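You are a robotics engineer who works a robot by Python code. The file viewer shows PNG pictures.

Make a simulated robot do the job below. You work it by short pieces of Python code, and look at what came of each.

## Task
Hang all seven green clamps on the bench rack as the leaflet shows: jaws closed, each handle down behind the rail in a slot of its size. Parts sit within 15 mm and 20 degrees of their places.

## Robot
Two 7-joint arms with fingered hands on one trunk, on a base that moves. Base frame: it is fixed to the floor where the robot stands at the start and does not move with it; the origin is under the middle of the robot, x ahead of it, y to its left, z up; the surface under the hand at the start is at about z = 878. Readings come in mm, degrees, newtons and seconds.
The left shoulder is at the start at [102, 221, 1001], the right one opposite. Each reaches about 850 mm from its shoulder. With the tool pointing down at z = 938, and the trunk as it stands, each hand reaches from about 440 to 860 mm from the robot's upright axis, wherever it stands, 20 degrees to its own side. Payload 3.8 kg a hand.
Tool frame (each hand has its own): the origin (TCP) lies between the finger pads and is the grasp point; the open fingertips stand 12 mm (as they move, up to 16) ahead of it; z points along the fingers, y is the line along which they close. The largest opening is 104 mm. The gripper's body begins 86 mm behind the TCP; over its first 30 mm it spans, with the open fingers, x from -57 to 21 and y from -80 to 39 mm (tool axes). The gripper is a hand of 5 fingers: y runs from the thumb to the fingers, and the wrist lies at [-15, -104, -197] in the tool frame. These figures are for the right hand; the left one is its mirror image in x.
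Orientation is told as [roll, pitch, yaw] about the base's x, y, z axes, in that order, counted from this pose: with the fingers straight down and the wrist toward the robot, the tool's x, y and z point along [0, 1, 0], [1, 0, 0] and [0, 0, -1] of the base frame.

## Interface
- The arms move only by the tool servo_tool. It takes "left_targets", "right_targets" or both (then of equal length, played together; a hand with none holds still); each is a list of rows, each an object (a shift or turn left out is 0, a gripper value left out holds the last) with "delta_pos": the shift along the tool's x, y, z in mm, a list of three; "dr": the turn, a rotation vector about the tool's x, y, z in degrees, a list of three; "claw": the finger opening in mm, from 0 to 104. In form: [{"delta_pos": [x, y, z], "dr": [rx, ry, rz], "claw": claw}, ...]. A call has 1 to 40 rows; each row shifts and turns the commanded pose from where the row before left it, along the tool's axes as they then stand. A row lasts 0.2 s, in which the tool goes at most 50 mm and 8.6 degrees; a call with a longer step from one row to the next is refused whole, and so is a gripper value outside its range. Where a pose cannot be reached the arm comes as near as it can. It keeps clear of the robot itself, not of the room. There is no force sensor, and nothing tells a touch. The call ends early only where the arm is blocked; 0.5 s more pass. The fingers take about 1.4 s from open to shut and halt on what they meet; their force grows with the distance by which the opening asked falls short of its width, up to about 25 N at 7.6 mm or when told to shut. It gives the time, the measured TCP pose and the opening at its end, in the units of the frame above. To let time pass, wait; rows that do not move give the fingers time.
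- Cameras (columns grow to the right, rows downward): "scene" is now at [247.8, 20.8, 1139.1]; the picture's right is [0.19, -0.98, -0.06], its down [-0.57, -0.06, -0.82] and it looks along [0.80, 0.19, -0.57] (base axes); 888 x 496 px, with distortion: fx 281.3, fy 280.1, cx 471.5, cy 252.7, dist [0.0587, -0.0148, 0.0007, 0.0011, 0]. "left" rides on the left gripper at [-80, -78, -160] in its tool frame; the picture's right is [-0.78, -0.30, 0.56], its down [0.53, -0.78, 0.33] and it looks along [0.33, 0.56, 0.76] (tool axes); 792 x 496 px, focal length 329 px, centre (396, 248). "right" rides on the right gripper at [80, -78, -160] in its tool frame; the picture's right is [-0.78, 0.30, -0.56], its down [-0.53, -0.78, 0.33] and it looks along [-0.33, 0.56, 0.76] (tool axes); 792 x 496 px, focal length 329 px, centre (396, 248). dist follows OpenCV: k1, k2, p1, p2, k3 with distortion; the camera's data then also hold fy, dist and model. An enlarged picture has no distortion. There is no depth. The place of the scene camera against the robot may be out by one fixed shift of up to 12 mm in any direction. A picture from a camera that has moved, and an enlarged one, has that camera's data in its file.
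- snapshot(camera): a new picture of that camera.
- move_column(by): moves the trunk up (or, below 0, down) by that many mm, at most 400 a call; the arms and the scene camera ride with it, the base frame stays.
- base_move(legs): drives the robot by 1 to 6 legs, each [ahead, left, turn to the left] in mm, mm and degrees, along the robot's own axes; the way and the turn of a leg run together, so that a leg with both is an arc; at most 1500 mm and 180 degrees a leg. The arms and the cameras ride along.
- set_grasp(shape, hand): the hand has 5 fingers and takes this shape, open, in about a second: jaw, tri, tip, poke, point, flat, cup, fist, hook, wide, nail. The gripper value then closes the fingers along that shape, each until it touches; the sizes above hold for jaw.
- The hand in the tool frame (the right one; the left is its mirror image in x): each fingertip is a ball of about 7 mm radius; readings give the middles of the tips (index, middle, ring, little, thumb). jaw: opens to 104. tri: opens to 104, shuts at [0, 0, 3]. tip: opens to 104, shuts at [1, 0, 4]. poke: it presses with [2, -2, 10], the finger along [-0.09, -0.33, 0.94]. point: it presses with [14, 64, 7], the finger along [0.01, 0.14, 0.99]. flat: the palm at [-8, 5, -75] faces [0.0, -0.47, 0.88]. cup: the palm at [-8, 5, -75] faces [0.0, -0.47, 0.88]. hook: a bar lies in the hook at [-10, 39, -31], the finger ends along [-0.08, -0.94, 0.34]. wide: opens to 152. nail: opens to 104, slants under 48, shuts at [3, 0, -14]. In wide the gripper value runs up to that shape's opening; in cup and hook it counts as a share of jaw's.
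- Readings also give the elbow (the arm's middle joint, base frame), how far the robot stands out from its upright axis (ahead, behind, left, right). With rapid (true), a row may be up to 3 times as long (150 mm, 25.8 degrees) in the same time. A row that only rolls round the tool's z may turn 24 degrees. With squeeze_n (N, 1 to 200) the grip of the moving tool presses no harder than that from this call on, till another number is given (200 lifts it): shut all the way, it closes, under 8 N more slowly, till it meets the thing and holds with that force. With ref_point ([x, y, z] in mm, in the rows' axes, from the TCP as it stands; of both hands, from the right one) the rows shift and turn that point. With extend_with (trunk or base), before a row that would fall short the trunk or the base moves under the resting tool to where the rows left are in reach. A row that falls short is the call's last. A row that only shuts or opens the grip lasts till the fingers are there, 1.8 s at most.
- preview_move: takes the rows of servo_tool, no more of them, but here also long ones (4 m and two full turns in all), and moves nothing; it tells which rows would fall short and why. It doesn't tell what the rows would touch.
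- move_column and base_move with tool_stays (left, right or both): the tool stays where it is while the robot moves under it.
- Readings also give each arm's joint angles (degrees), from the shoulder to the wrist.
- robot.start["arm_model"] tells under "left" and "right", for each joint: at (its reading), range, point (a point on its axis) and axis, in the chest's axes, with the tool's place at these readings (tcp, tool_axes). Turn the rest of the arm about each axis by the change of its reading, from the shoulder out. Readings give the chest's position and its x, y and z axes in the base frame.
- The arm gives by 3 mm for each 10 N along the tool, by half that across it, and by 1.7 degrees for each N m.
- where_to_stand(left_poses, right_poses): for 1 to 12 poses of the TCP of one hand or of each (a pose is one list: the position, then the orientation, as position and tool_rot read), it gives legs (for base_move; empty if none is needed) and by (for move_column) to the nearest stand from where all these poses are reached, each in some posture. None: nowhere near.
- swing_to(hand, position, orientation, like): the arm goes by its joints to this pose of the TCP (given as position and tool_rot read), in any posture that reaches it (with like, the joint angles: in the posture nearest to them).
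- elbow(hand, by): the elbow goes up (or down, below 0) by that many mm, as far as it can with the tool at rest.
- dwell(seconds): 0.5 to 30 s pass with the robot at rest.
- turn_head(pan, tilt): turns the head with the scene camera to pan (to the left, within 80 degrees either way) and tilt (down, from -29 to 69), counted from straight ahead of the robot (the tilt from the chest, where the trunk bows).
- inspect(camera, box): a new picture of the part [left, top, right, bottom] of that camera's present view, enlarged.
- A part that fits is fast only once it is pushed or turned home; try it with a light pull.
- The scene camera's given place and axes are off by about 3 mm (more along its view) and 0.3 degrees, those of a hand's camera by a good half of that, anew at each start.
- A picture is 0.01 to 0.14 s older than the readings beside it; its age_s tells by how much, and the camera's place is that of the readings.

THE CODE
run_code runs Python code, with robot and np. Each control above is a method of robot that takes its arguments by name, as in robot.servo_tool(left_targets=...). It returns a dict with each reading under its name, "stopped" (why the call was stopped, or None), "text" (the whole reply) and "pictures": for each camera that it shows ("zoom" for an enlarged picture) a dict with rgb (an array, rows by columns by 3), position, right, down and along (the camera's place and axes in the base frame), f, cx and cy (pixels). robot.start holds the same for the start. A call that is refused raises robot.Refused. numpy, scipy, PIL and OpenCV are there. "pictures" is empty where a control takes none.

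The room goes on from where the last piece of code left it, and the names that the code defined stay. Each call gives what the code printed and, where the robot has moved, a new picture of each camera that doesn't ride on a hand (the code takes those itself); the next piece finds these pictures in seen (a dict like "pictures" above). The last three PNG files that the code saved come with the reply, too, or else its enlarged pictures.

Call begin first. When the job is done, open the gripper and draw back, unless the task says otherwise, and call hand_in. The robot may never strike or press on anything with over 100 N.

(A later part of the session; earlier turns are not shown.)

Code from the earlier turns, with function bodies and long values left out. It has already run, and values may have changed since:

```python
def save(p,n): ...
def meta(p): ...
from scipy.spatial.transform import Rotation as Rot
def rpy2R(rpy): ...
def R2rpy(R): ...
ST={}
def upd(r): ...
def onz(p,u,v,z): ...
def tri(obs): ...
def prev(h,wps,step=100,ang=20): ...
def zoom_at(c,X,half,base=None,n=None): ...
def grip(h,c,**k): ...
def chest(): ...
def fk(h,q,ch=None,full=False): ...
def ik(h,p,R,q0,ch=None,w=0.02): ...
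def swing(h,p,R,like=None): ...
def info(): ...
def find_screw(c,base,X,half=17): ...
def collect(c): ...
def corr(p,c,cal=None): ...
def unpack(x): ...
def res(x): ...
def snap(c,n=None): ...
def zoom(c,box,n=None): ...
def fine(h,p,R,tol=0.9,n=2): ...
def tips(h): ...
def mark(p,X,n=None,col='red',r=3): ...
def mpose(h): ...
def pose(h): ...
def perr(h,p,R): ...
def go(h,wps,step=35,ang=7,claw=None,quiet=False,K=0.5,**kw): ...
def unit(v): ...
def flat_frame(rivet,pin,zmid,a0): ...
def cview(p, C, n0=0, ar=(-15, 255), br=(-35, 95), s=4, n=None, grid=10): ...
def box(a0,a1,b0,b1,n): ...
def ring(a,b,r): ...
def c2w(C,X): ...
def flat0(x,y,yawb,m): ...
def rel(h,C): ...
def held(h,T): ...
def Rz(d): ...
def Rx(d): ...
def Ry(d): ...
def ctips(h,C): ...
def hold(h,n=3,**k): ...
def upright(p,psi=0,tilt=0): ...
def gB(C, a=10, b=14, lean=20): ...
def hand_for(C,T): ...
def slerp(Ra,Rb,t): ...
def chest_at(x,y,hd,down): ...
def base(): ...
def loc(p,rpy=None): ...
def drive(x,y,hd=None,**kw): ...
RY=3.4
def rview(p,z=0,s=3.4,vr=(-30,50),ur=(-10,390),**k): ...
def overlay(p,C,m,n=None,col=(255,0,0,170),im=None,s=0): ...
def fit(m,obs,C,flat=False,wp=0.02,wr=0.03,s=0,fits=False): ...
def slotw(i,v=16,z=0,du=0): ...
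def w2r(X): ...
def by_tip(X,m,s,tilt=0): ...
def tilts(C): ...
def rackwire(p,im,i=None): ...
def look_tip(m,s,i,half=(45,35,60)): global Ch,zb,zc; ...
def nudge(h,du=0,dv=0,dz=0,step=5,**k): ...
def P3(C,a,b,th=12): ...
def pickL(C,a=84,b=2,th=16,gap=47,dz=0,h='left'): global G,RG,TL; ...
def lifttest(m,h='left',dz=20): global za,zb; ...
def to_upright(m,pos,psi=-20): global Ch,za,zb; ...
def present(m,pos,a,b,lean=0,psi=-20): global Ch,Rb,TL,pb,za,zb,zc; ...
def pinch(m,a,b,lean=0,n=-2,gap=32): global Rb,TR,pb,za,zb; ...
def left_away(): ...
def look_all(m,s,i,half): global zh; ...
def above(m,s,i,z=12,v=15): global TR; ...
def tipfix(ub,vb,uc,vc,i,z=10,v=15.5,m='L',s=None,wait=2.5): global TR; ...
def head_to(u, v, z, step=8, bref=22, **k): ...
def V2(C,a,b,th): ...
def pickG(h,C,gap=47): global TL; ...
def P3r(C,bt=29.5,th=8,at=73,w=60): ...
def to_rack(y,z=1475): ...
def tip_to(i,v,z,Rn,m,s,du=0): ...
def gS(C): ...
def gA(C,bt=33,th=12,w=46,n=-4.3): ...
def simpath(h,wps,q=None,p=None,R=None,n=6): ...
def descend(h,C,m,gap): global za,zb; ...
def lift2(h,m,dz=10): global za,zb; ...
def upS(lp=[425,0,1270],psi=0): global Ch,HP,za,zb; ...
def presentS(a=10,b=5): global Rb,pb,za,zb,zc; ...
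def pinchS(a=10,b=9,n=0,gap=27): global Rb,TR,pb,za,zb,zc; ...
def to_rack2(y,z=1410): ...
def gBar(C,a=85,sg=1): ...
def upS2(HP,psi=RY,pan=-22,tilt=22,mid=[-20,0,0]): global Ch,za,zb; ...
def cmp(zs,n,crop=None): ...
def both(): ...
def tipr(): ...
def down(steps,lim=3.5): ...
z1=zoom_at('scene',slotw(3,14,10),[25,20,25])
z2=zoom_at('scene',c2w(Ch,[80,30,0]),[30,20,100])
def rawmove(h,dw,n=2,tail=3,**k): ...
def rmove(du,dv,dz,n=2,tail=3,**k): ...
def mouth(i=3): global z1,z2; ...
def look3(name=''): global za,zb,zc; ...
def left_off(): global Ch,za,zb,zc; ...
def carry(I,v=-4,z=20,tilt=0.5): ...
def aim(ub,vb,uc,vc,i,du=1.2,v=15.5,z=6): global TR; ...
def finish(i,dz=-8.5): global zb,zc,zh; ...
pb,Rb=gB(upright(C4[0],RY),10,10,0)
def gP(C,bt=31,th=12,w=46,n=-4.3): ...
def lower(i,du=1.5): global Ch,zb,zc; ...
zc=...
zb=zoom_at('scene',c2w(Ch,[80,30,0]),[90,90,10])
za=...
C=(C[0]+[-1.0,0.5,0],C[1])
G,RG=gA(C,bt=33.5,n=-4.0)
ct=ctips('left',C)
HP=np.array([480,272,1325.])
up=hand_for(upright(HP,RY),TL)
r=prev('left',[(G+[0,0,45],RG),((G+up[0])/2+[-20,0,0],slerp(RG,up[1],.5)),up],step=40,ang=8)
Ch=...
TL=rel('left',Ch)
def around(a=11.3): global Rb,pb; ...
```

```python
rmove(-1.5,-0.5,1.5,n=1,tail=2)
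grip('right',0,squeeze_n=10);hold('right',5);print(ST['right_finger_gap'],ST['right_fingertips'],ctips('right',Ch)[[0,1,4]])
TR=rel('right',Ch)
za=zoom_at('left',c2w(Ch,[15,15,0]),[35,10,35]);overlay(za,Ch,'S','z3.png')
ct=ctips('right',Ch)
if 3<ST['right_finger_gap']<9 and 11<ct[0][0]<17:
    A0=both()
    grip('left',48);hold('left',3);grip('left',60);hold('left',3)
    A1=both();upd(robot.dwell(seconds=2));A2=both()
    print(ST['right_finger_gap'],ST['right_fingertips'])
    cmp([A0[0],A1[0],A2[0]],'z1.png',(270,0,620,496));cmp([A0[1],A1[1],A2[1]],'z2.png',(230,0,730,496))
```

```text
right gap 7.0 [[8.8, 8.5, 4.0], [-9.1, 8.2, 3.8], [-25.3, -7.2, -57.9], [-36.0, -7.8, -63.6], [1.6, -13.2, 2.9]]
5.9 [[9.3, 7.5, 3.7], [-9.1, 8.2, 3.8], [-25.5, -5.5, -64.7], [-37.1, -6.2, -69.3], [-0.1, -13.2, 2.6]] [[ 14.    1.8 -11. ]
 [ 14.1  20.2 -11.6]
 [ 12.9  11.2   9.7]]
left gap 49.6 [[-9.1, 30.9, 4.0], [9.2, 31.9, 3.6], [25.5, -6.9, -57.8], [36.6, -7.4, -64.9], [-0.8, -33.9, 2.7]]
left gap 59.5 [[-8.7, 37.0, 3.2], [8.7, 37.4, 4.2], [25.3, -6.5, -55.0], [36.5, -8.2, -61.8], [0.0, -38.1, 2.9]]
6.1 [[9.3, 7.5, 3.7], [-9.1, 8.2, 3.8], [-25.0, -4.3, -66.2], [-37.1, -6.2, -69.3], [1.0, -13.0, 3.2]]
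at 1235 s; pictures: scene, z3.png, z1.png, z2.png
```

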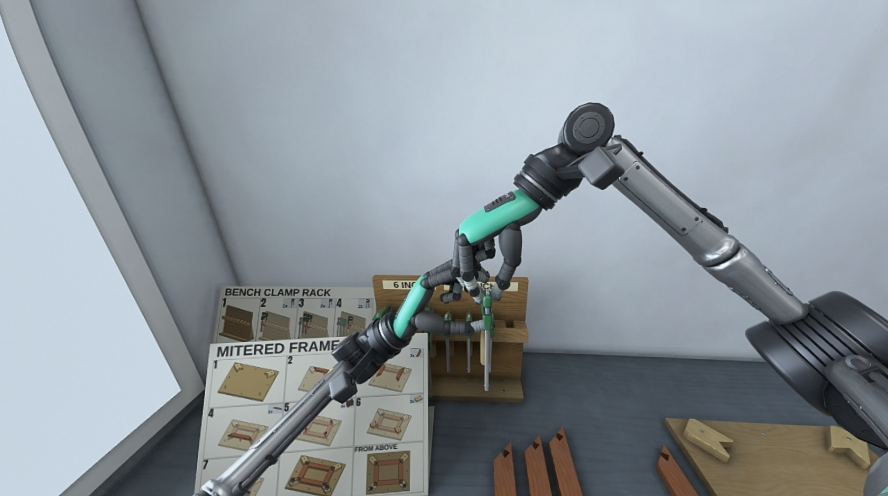

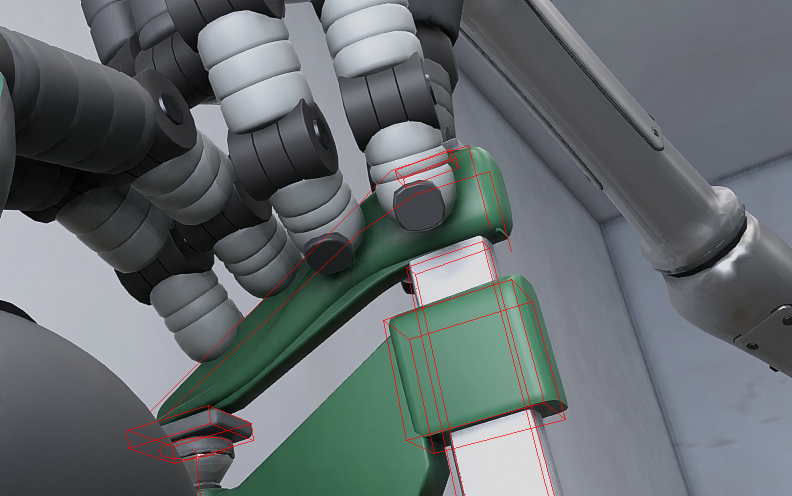

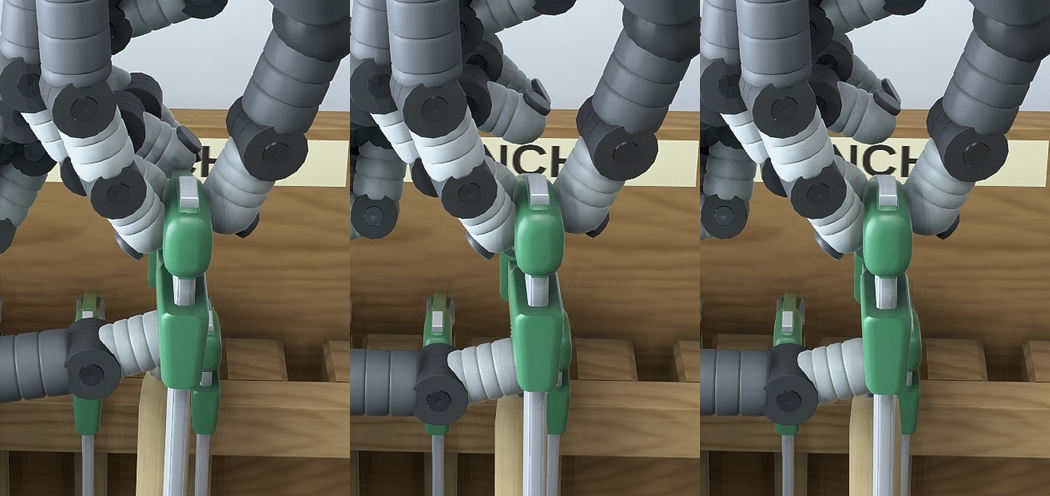

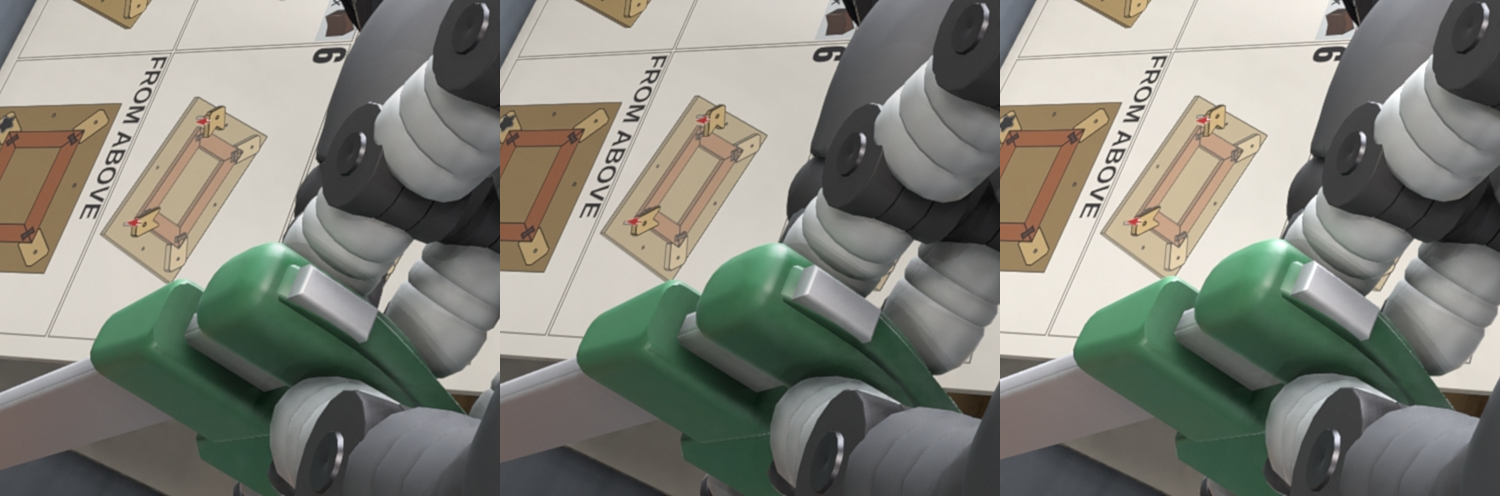

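```python
left_off()
```

```text
left at [ 489.5  410.4 1282.5] [-89.9 -77.9   3. ] err [-1.8  2.2 -1.2] [-0.   0.   0.1] gap 59.5 q [ 51.6  16.8 -51.   62.5  -7.1  75.3  96.7]
6.2 [[9.3, 7.5, 3.7], [-9.1, 8.2, 3.8], [-25.0, -4.3, -66.2], [-37.1, -6.2, -69.3], [0.2, -13.1, 3.0]]
at 1240 s; pictures: scene, z1.png, z2.png, z3.png
```

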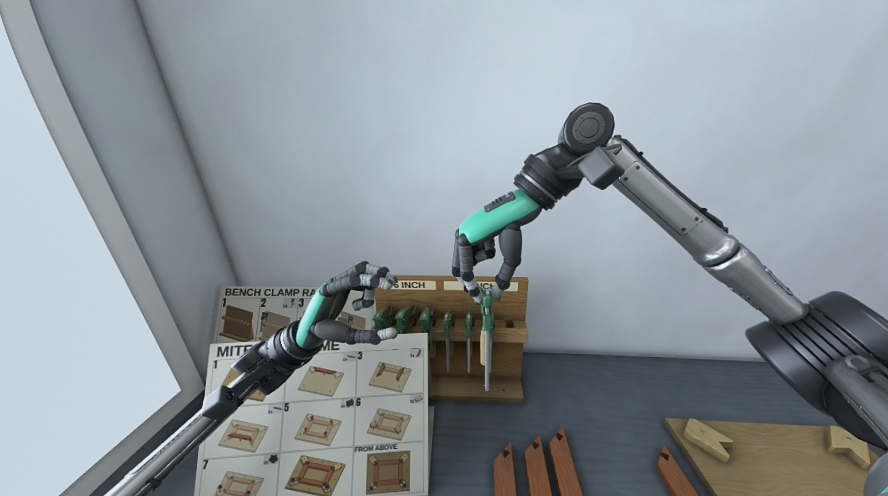

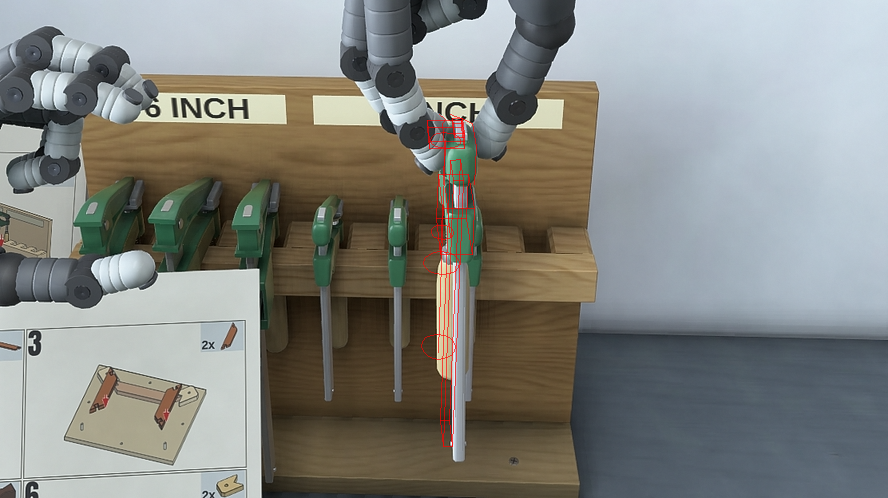

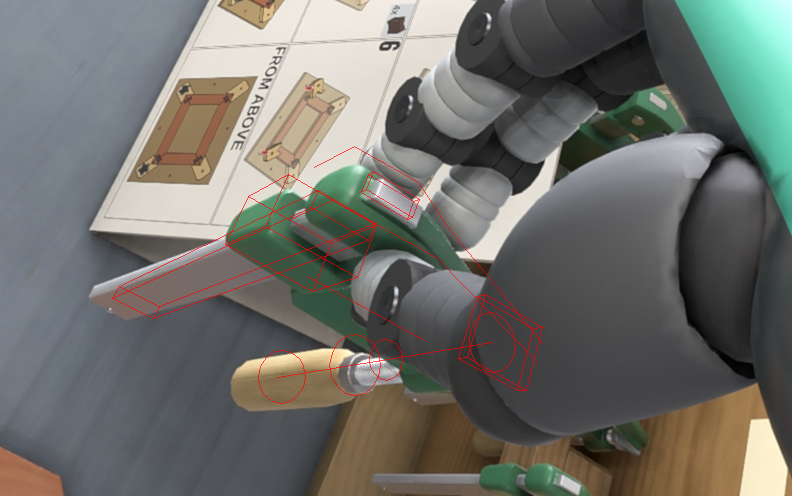

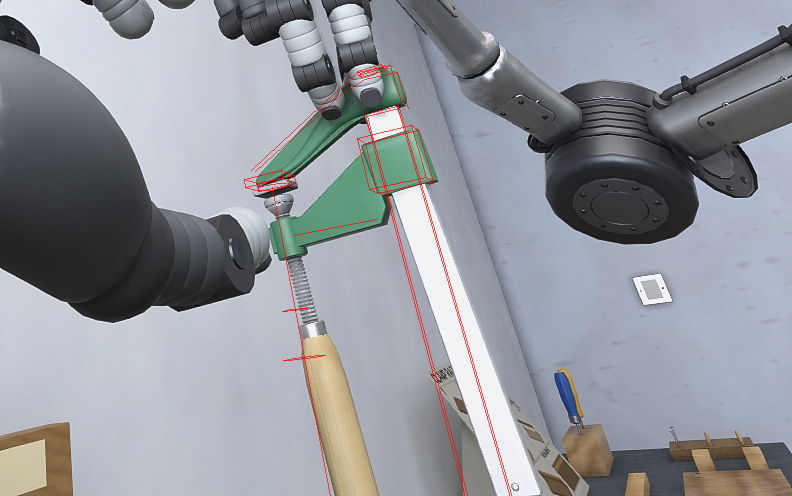

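```python
Ch,sS=fit('S',[(zb,'top',460,128),(zb,'bem',459,460),(zb,'bolm',461,261),(zb,'tip',447,374),(zb,'fer',448,258),(zc,'top',393,200),(zc,'tip',250,386),(zc,'fer',352,374),(zc,'pin2',110,310),(za,'fer',314,330),(za,'bol',429,180),(za,'bil',380,192),(za,'pin',515,487)],Ch,fits=True,wp=.01,wr=.01)
TR=rel('right',Ch);print(sS,tilts(Ch),ctips('right',Ch)[[0,1,4]])
PK=6;carry(PK,tilt=1.0)
```

```text
fit resid [0.6 0.8 1.2 1.7 2.3 0.  2.1 1.8 1.1 0.4 1.7 1.4 1.7] change [ 0.6 -0.7 -0.5 -1.6  2.9 -0.8  1.9]
1.9442607154665608 [-2.7 -0.6 -2.7] [[ 13.2   1.9 -12.1]
 [ 12.3  20.3 -13. ]
 [ 12.5  11.2   8.4]]
[ 681.8  216.9 1251.4] [-4.  -1.2 94.1]
right at [ 679.9  217.3 1250.9] [-4.  -1.3 94.2] err [-1.9  0.4 -0.5] [ 0.1 -0.   0.1] gap 6.0 q [ 71.9  50.9 -40.3  71.8  94.9 -92.  -50.7]
6.0 [[9.3, 7.5, 3.7], [-7.7, 9.5, 4.8], [-25.0, -4.3, -66.2], [-37.1, -6.2, -69.3], [0.2, -13.1, 3.0]]
model tip [336.3  -5.4  19.5]
at 1247 s; pictures: scene, z1.png, z2.png
```

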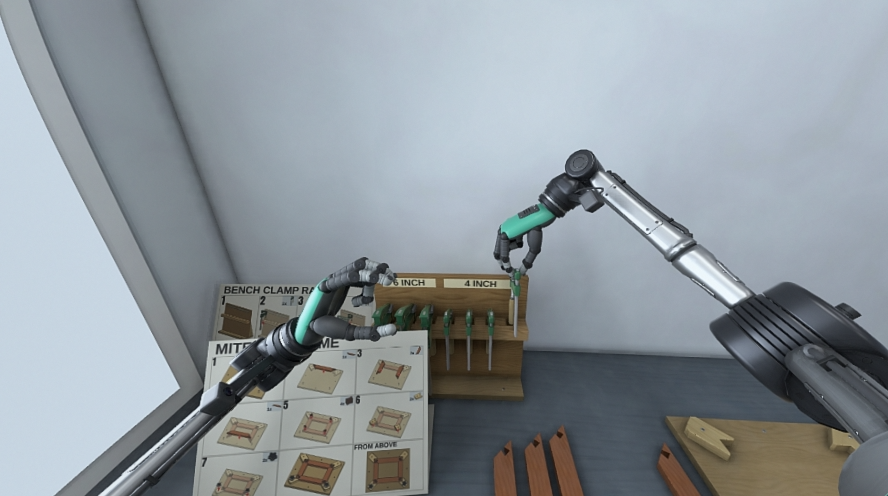

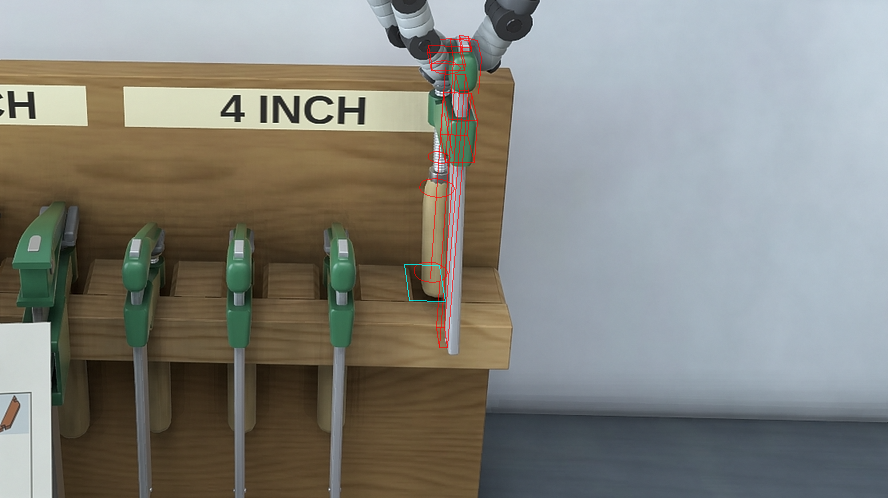

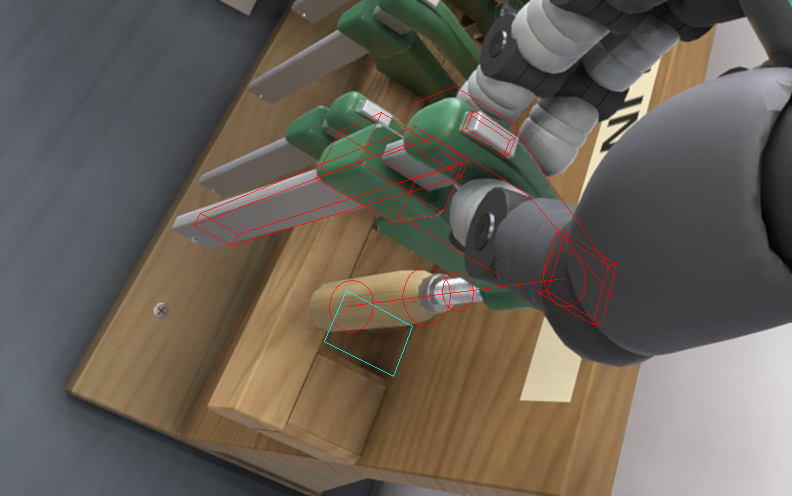

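```python
Ch,sS=fit('S',[(zb,'top',466,43),(zb,'bem',454,353),(zb,'bolm',461,164),(zb,'tip',434,291),(zb,'fer',438,176),(zc,'top',491,136),(zc,'tip',329,308),(zc,'fer',430,293),(zc,'pin2',193,239)],Ch,s=sS,fits=True,wp=.03,wr=.01)
TR=rel('right',Ch);print(sS,tilts(Ch),tipr(),ctips('right',Ch)[[0,1,4]])
t1=hand_for(by_tip(slotw(PK,14,8,1.2),'S',sS,0.5),TR);print(t1[0]-pose('right')[0],R2rpy(t1[1]))
go('right',[t1],step=2.5,ang=0.6);hold('right',4);print(tipr(),ST['right_fingertips'])
a,b=mouth(PK);a.save('z1.png');b.save('z2.png')
```

```text
fit resid [0.5 1.3 1.5 0.6 0.8 0.7 0.8 1.3 1.4] change [-0.1  0.2 -0.8 -1.5  1.6  1.7  3.1]
5.058563980152912 [-1.6 -1.1 -0.6] [338.4 -10.4  13.9] [[ 11.7   3.5 -11.9]
 [ 11.4  20.5 -13.6]
 [ 11.2  12.2   8.9]]
[20.7  0.2 -6.9] [-5.2 -2.5 92.5]
right at [ 701.   217.7 1242.8] [-5.2 -2.4 92.6] err [-0.5  0.3 -1.5] [-0.1 -0.   0.1] gap 6.5 q [ 72.2  49.4 -40.3  67.4  93.4 -90.1 -53.3]
[337.2  13.5   6.6] [[9.3, 7.5, 3.7], [-9.2, 9.8, 3.8], [-25.0, -4.3, -66.2], [-37.1, -6.2, -69.3], [1.1, -12.7, 3.4]]
at 1250 s; pictures: scene, z1.png, z2.png
```

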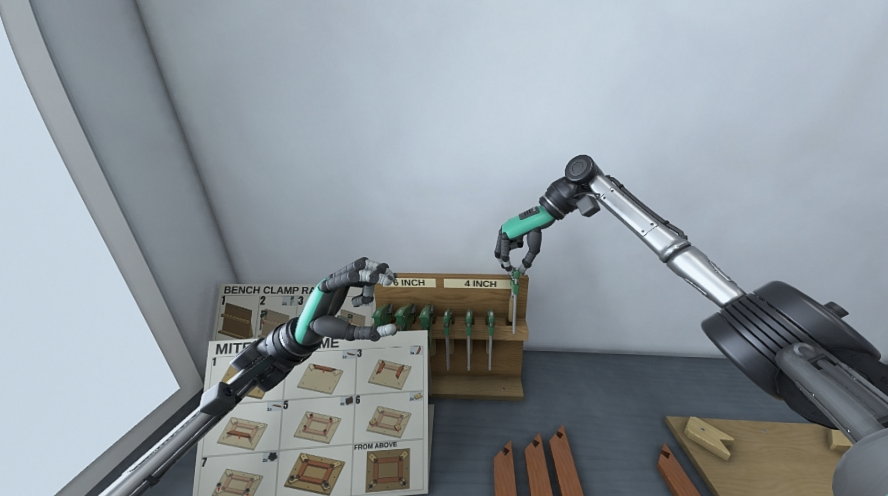

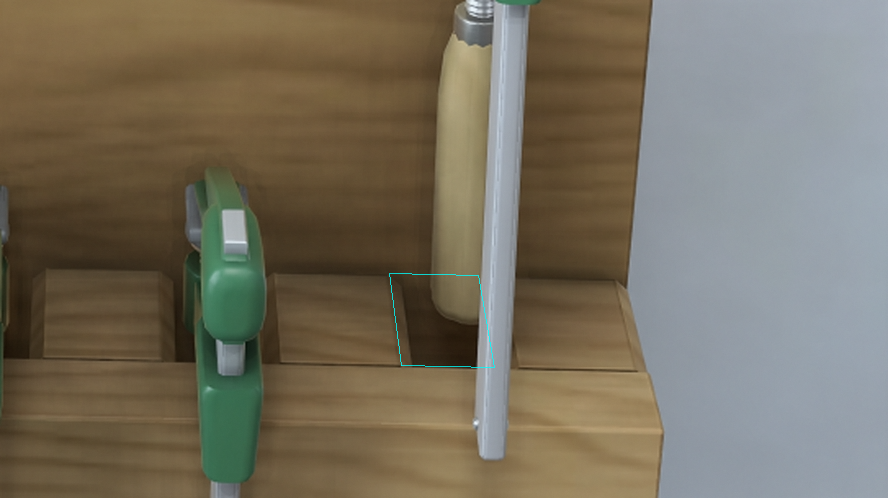

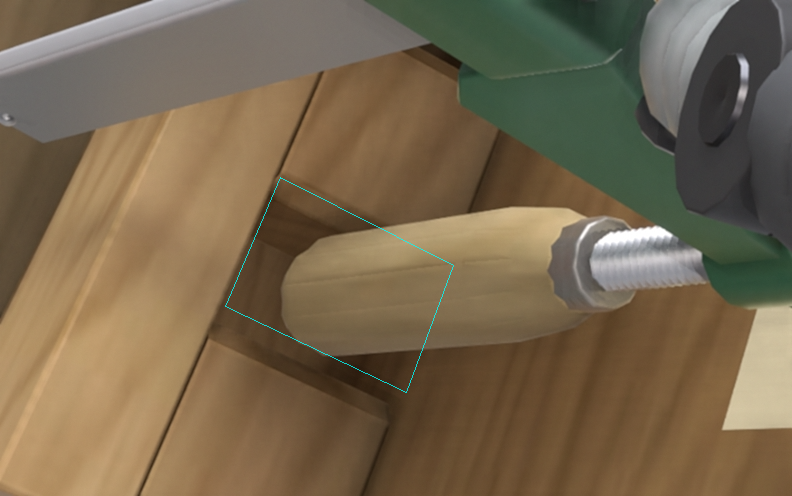

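```python
X,e=tri([(z1,468,309),(z2,329,296)]);print(w2r(X),e)
z0=mpose('right')[0].copy();rmove(-2.2,2.5,0,n=2,tail=3);print(mpose('right')[0]-z0);z0=mpose('right')[0].copy()
rmove(0,0.5,-11,n=5,tail=3);print(mpose('right')[0]-z0,ST['right_fingertips'])
a,b=mouth(PK);a.save('z1.png');b.save('z2.png')
```

```text
[340.8  11.2   6.9] [0.5, 0.5]
[2.9 2.2 1.8]
[  0.7  -1.3 -10.9] [[7.8, 7.9, 3.3], [-9.2, 9.8, 3.8], [-25.0, -4.3, -66.2], [-37.1, -6.2, -69.3], [0.5, -13.4, 2.2]]
at 1253 s; pictures: scene, z1.png, z2.png
```

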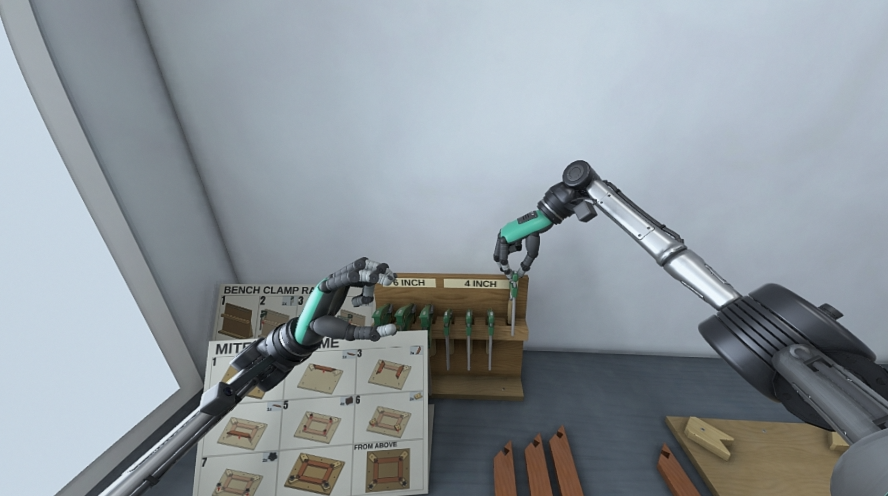

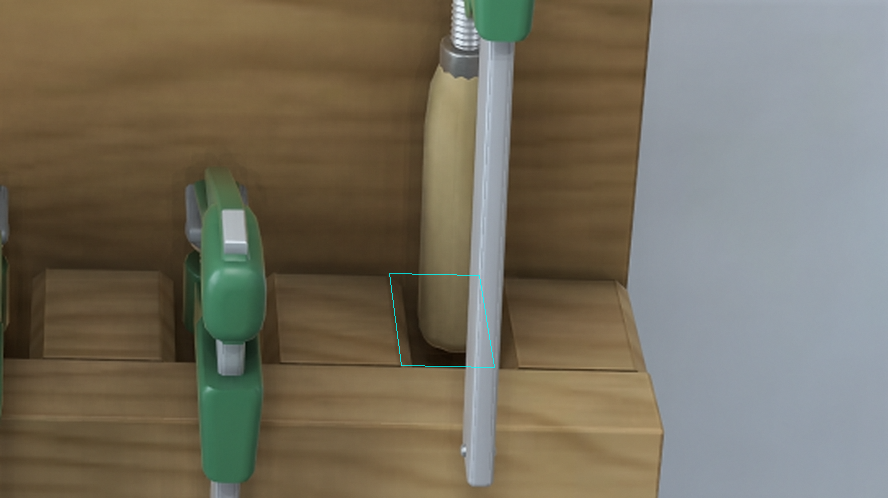

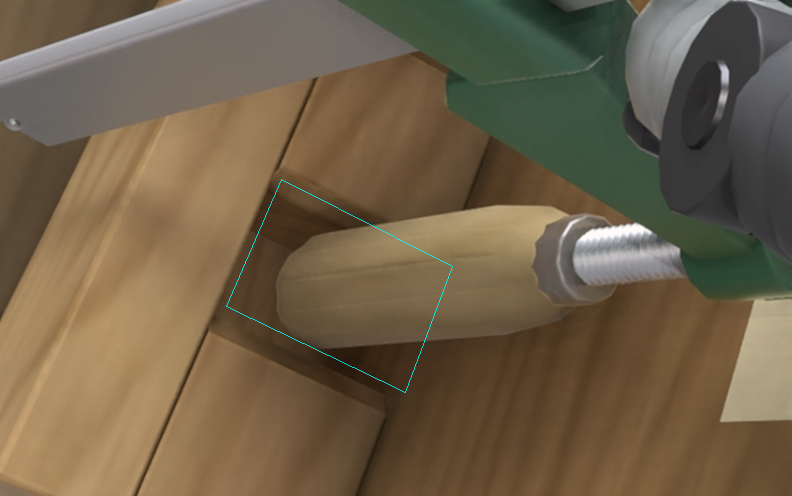

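```python
z0=mpose('right')[0].copy();rmove(0,0,-7,n=3,tail=3);d=mpose('right')[0]-z0;print(d)
if d[2]<-5: lower(PK,du=2)
```

```text
[-2.3  0.5 -8.7]
[  0.2  -0.1 -14.5] [[7.8, 7.9, 3.3], [-9.2, 9.8, 3.8], [-25.0, -4.3, -66.2], [-37.1, -6.2, -69.3], [0.5, -13.4, 2.2]]
[335.7 -43.4 143.8]
right at [ 704.3  218.8 1186.1] [-5.2 -2.4 92.6] err [0.7 2.1 0.6] [0. 0. 0.] gap 6.5 q [ 64.8  50.3 -39.7  69.2  93.2 -84.5 -56.2]
right at [ 703.5  215.4 1143.9] [-5.2 -2.4 92.6] err [ 0.8 -0.2  2.5] [0. 0. 0.] gap 6.6 q [ 59.9  51.5 -40.9  69.7  94.4 -79.7 -59.1]
[339.6 -42.6  77.2] [[7.8, 7.9, 3.3], [-9.2, 9.8, 3.8], [-25.0, -4.3, -66.2], [-37.1, -6.2, -69.3], [0.5, -13.4, 2.2]]
at 1260 s; pictures: scene, z1.png, z2.png
```

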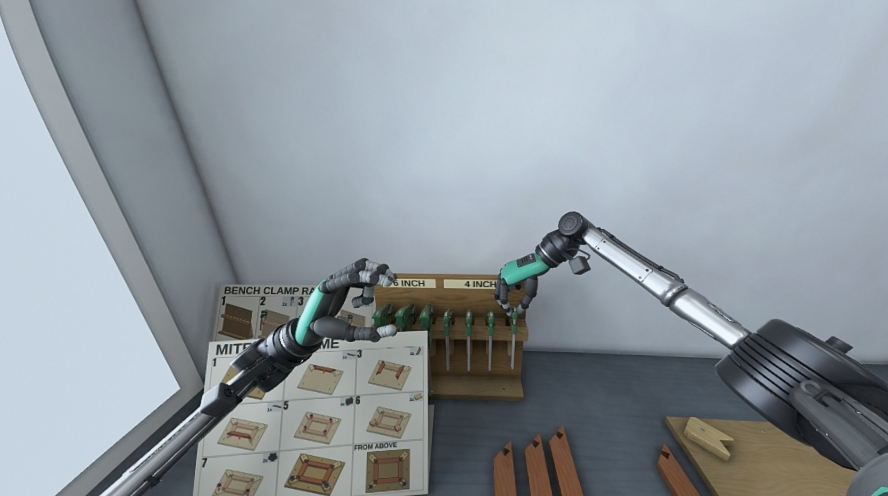

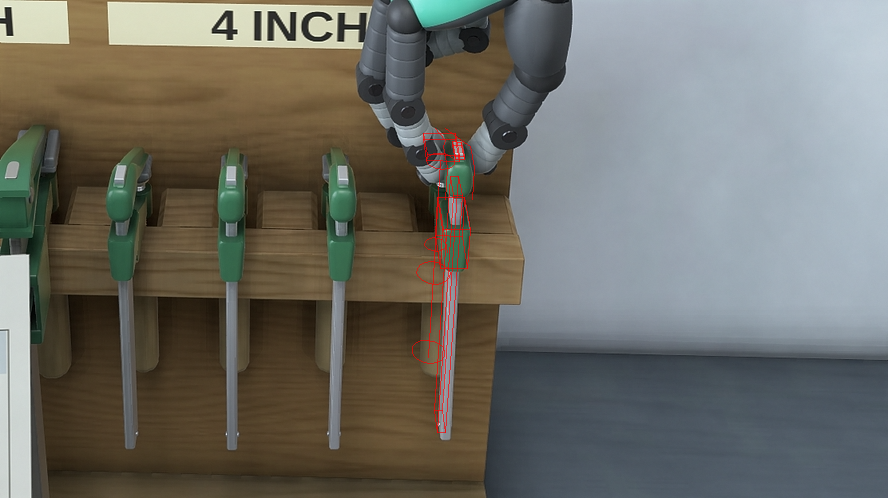

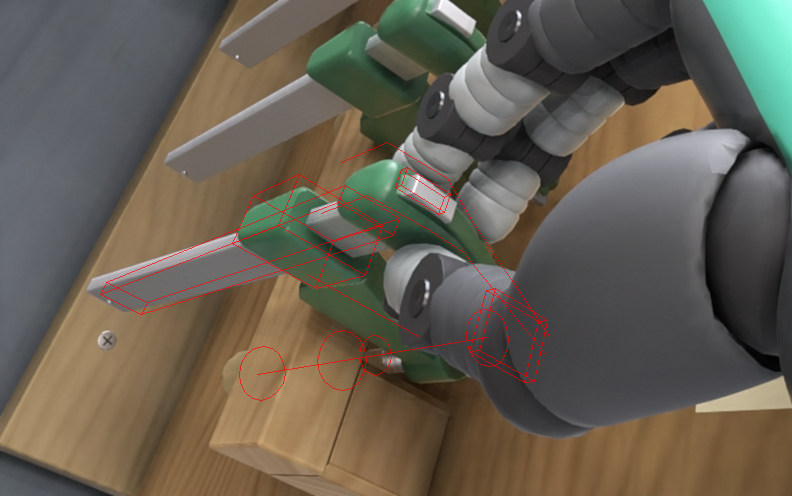

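```python
rmove(-1,0,-8,n=3,tail=1)
finish(PK,dz=-7.5)
```

```text
[-0.8 -0.2 -6.4] [[7.8, 7.9, 3.3], [-8.3, 7.9, 3.9], [-25.0, -4.3, -66.2], [-37.1, -6.2, -69.3], [0.5, -13.4, 2.2]]
right gap 19.5 [[9.0, 17.5, 4.4], [-8.7, 16.3, 4.3], [-25.2, -6.2, -56.7], [-36.0, -8.5, -64.1], [0.2, -17.6, 2.5]]
right at [ 610.5   40.6 1224. ] [-30.3   0.1  84.6] err [ 0.5 -1.6 -1. ] [-0.1 -0.3 -0.4] gap 19.9 q [ 47.  116.5 -49.3 118.3 125.2 -38.5 -70.8]
at 1270 s; pictures: scene, z1.png, z2.png, z3.png
```

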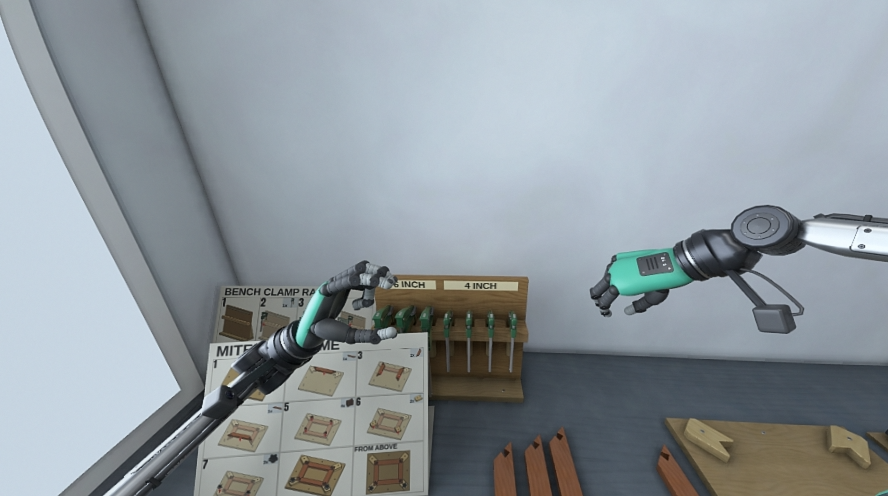

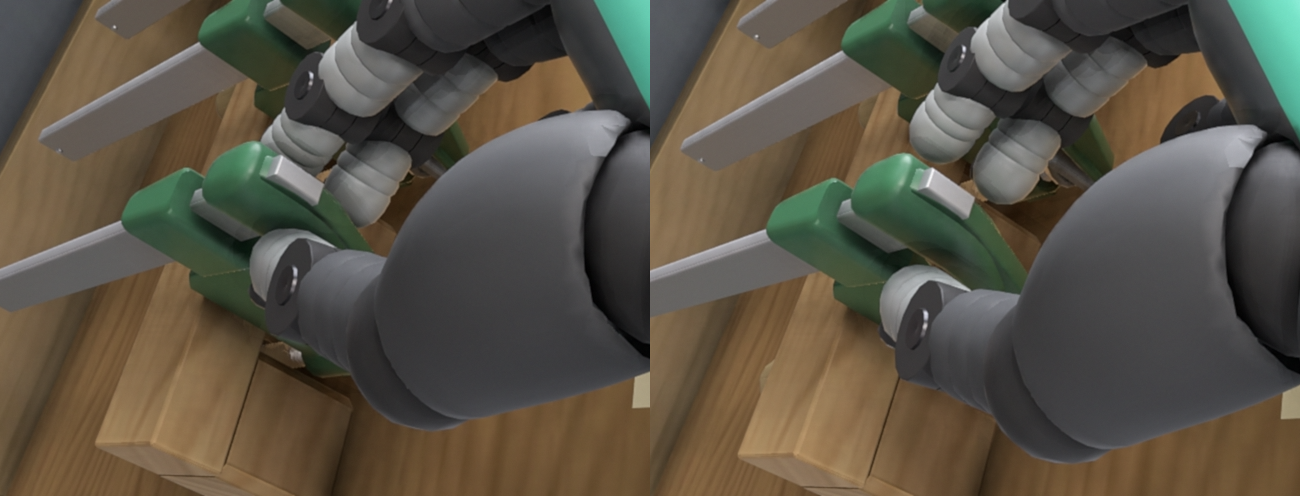

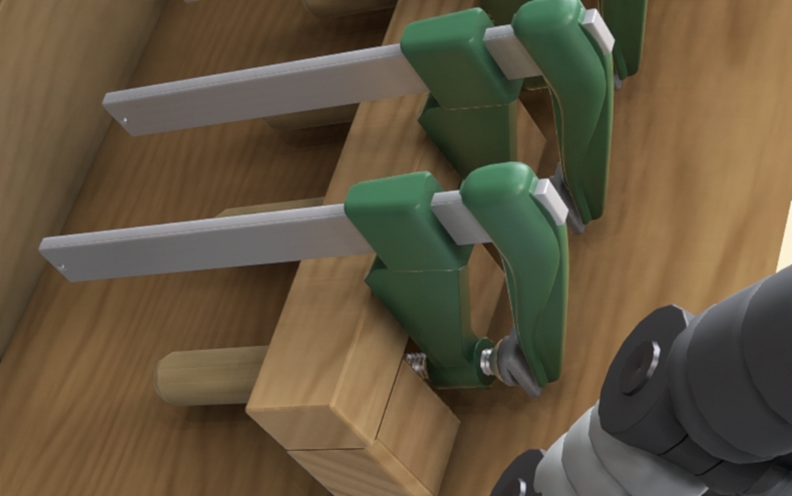

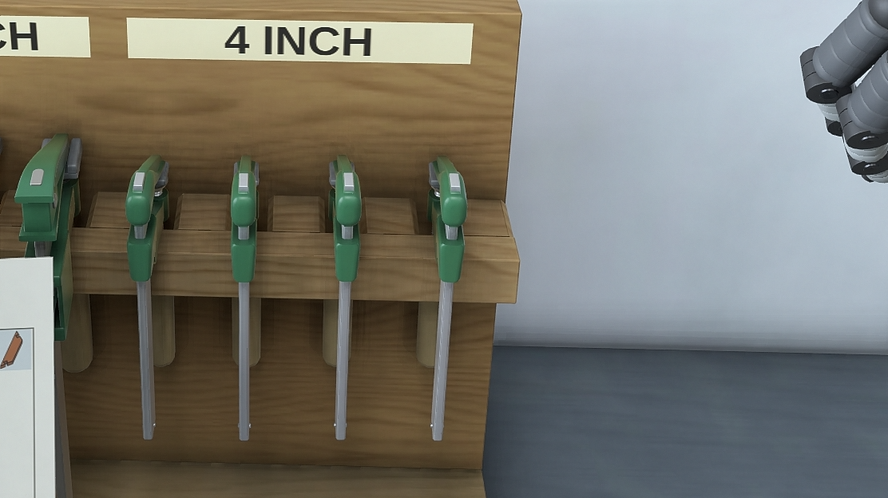

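```python
p,R=pose('left');go('left',[(p+[-90,60,70],R)],quiet=True)
wp=[(np.array([600,170,1170.]),rpy2R([-15,-10,88])),(np.array([560,250,1040.]),rpy2R([0,-35,90]))]
print(wp[1][1]);r=prev('right',wp)
if 'every row' in r['text']: go('right',wp,step=25)
zc=snap('right');save(zc,'z1.png')
upd(robot.turn_head(pan=-10,tilt=45))
z=zoom_at('scene',np.array([540,380,950.]),[120,100,120]);save(z,'z2.png')
```

```text
[[-1.   0.   0. ]
 [ 0.   0.8  0.6]
 [ 0.   0.6 -0.8]]
every row is in reach
right fingertips at the last pose, as now bent (base frame): [[550.0, 267.0, 1046.0], [568.0, 267.0, 1046.0], [585.0, 213.0, 1081.0], [596.0, 208.0, 1086.0], [559.0, 237.0, 1027.0]]
right at [ 558.3  249.5 1040. ] [ -0.2 -35.1  90.3] err [-1.7 -0.5  0. ] [ 0.1 -0.2  0.2] gap 19.9 q [ 20.2  70.7 -41.   96.2 150.8 -41.5 -95.7]
at 1276 s; pictures: scene, z1.png, z2.png
```

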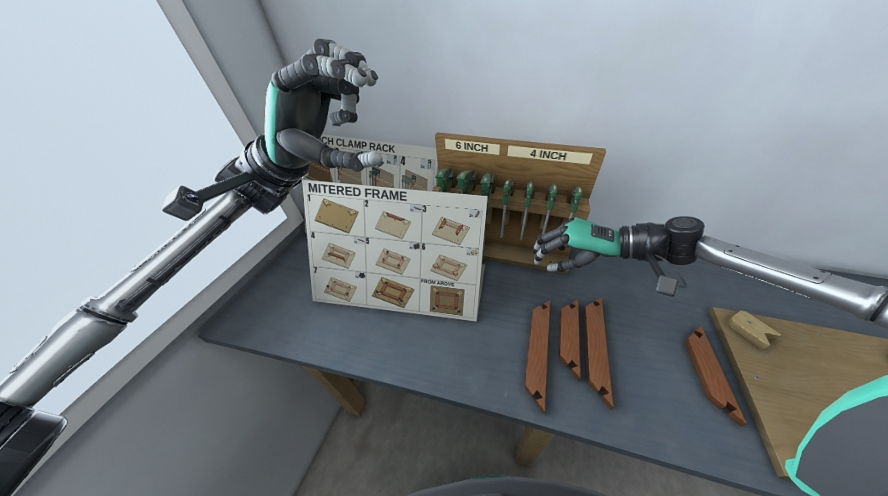

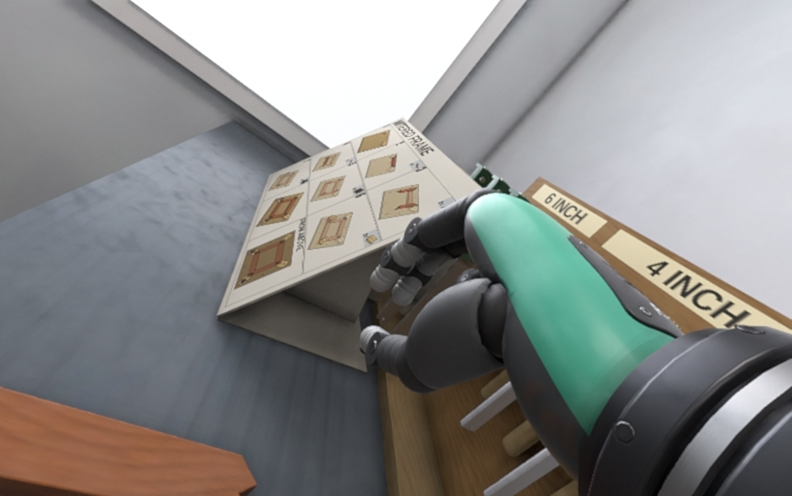

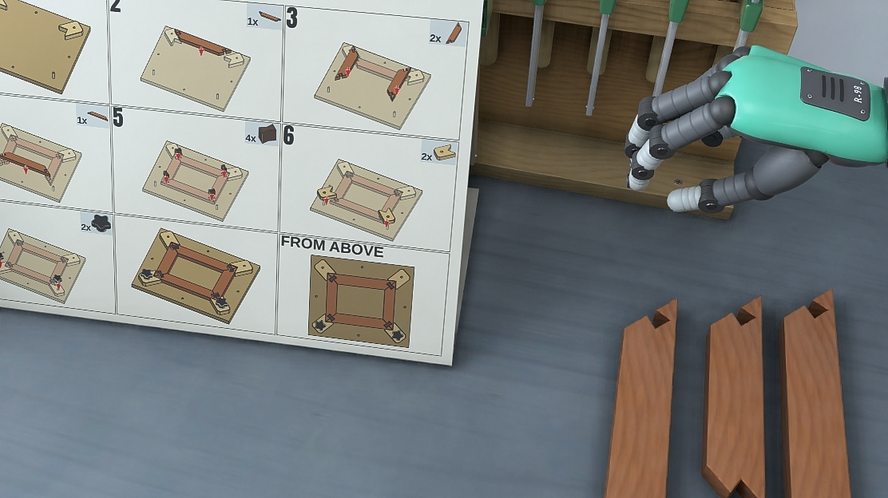

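```python
Bc=onz(z,452,365,861);print('corner',Bc,tri([(z,452,365),(zc,218,319)]))
psi=np.radians(8.7);ey=np.array([-np.sin(psi),np.cos(psi),0]);ex=np.array([np.cos(psi),np.sin(psi),0]);ez=np.array([0,0,1.])
t=np.arctan2(148,262);eu=ex*np.sin(t)+ez*np.cos(t);en=ex*np.cos(t)-ez*np.sin(t)
Pp=Bc+eu*97+ey*13+en*1.5
s=np.radians(28);zt=ey*np.cos(s)-eu*np.sin(s);Rp=np.stack([np.cross(en,zt),en,zt],1);print(Pp,R2rpy(Rp))
print('wrist',Pp+Rp@[-15,-104,-197],'low',Pp+Rp@[-58,45,-70],'cam',Pp+Rp@[80,-78,-160])
wp=[(np.array([560,270,1020.]),slerp(pose('right')[1],Rp,.5)),(Pp-zt*60,Rp)]
simpath('right',wp+[(Pp,Rp),(Pp+[-45,7,0],Rp)]);prev('right',wp+[(Pp,Rp),(Pp+[-45,7,0],Rp)],step=30,ang=7)
im=mark(z,np.array([Bc+eu*k for k in (0,50,97,150,200)]+[Pp]));im.save('z1.png')
```

```text
corner [489.  371.9 861. ] (array([488.8, 372. , 862.9]), [0.8, 0.8])
[535.5 392.1 944.7] [62.  29.5  8.7]
wrist [ 511.9  205.4 1064.9] low [578.8 308.7 906.6] cam [ 554.9  290.2 1110. ]
[ 31.9  72.4 -59.5  99.3 149.9 -21.  -40.8] 0.0 elbow [ 350.1 -152.5 1258.5]
[  78.4   58.2 -119.    95.4  150.9   -2.1   26. ] 0.0 elbow [ 420.3  -75.5 1296.1]
[  76.1   48.7 -120.1   92.4  152.7    4.6   27.5] 0.0 elbow [ 434.7  -32.2 1280.1]
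[  78.8   48.  -125.5  100.5  155.3   13.    26.4] 0.0 elbow [ 437.2  -29.3 1287.2]
every row is in reach
right fingertips at the last pose, as now bent (base frame): [[507.0, 410.0, 942.0], [500.0, 401.0, 928.0], [495.0, 340.0, 951.0], [493.0, 328.0, 946.0], [474.0, 400.0, 952.0]]
at 1276 s; pictures: scene, z1.png
```

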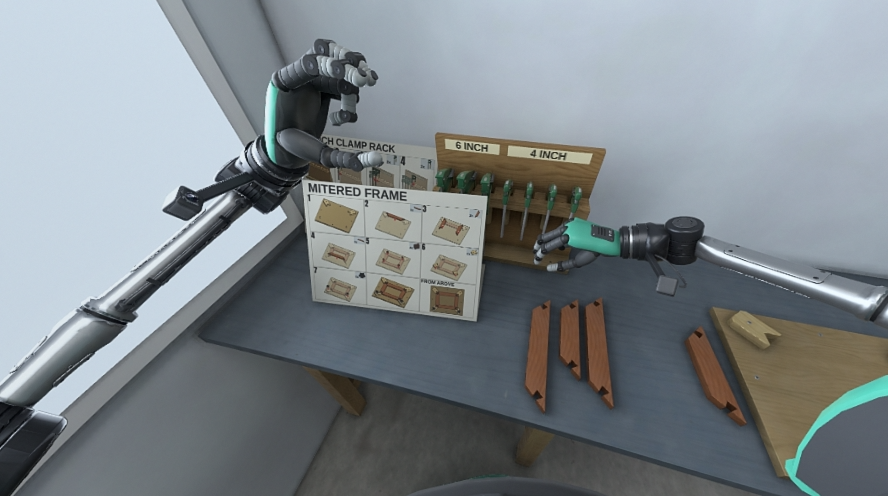

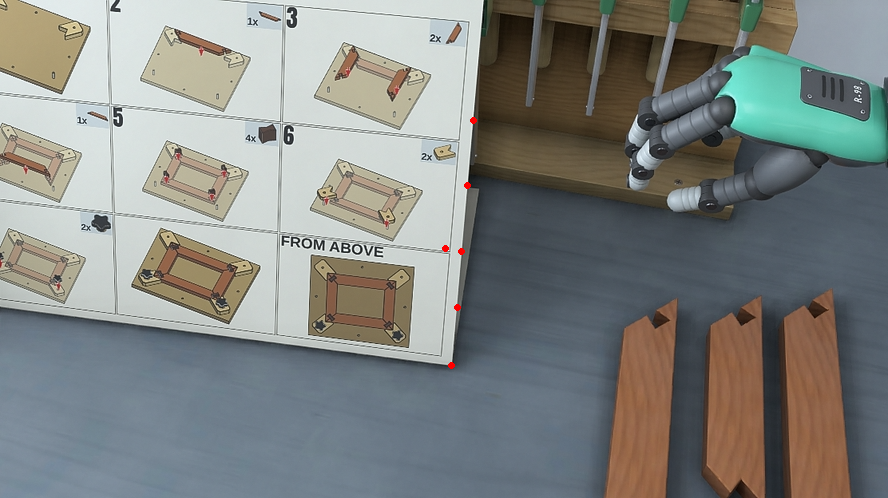

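```python
go('right',wp,step=22,ang=5,claw=38)
pts=np.array([Bc+eu*k for k in (0,50,97,150,200)]+[Pp])
zc=zoom_at('right',Pp,[70,40,90]);mark(zc,pts).save('z1.png')
z=zoom_at('scene',Pp,[70,70,70]);mark(z,pts).save('z2.png')
```

```text
right at [557.1 343.3 971.5] [62.1 29.5  8.9] err [-0.1  1.4  2.3] [0.1 0.1 0.2] gap 36.5 q [  74.1   59.4 -113.1   95.9  114.5   -3.9   60.1]
at 1281 s; pictures: scene, z1.png, z2.png
```

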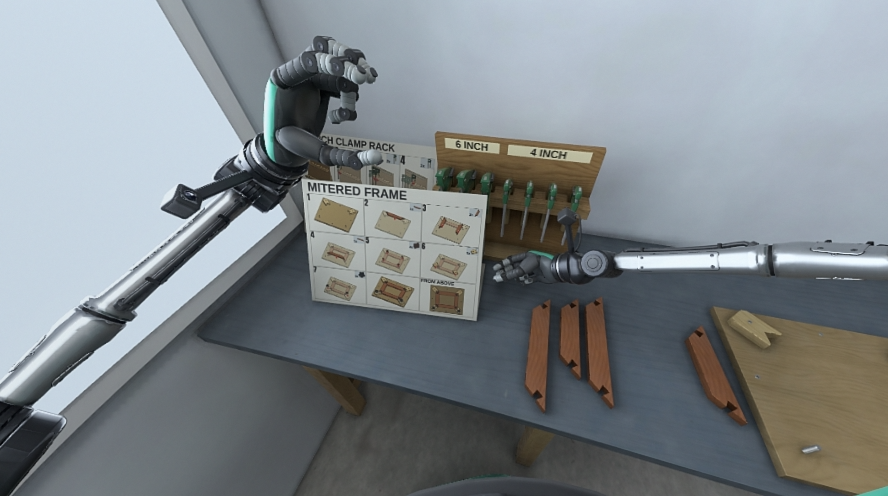

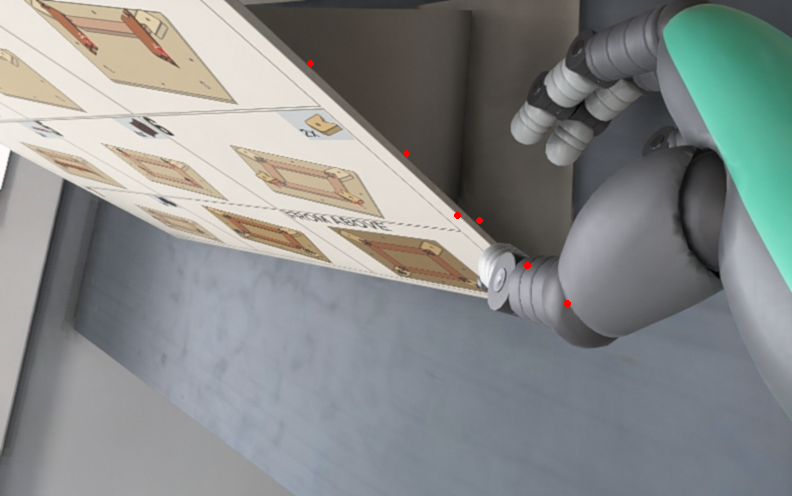

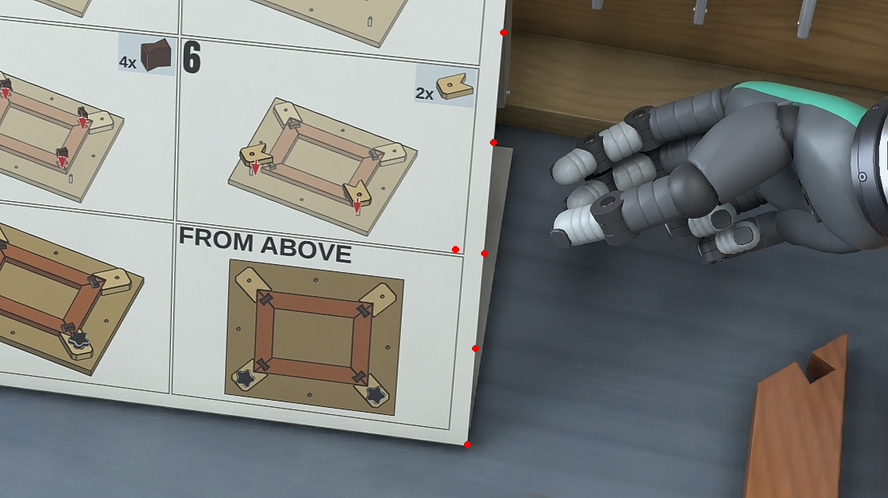

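```python
Pq=Pp-en*4.5
go('right',[(Pq-zt*30,Rp)],step=12,quiet=True);go('right',[(Pq,Rp)],step=8)
grip('right',0,squeeze_n=6);hold('right',6);print(ST['right_finger_gap'],ST['right_fingertips'])
zc=zoom_at('right',Pq,[60,40,60]);save(zc,'z1.png')
# rigid motion that restores the leaflet
Rz_=Rot.from_euler('z',-5.4,degrees=True).as_matrix();B0=np.array([442.5,384,861.])
Pd=B0+Rz_@(Pq-Bc);Rd=Rz_@Rp;print(Pd-Pq)
go('right',[((Pq+Pd)/2,slerp(Rp,Rd,.5))],step=4,ang=1)
z=zoom_at('scene',np.array([470,580,900.]),[100,260,100]);mark(z,np.array([B0,[418,803,861],Bc,[424,790,861]])).save('z2.png')
```

```text
right at [530.1 391.9 947. ] [62.1 29.5  8.9] err [-1.6  0.4  0.1] [0.1 0.1 0.2] gap 36.5 q [  83.8   45.  -131.8   93.4  123.8    9.6   62.6]
right gap 0.0 [[9.3, 5.1, 4.5], [-9.5, 4.4, 3.3], [-24.5, -7.6, -55.8], [-36.3, -9.0, -63.2], [0.6, -10.4, 2.6]]
0.0 [[9.2, 4.0, 4.4], [-8.9, 4.2, 4.2], [-24.4, -5.1, -64.8], [-37.6, -6.8, -69.9], [0.6, -10.4, 2.6]]
[-44.9   8.    0. ]
right at [509.6 394.5 945.6] [62.1 29.7  6. ] err [ 0.4 -1.1 -1.3] [ 0.1  0.2 -0. ] gap 0.0 q [  89.5   42.2 -139.7   99.6  138.9   17.9   53.9]
at 1289 s; pictures: scene, z1.png, z2.png
```

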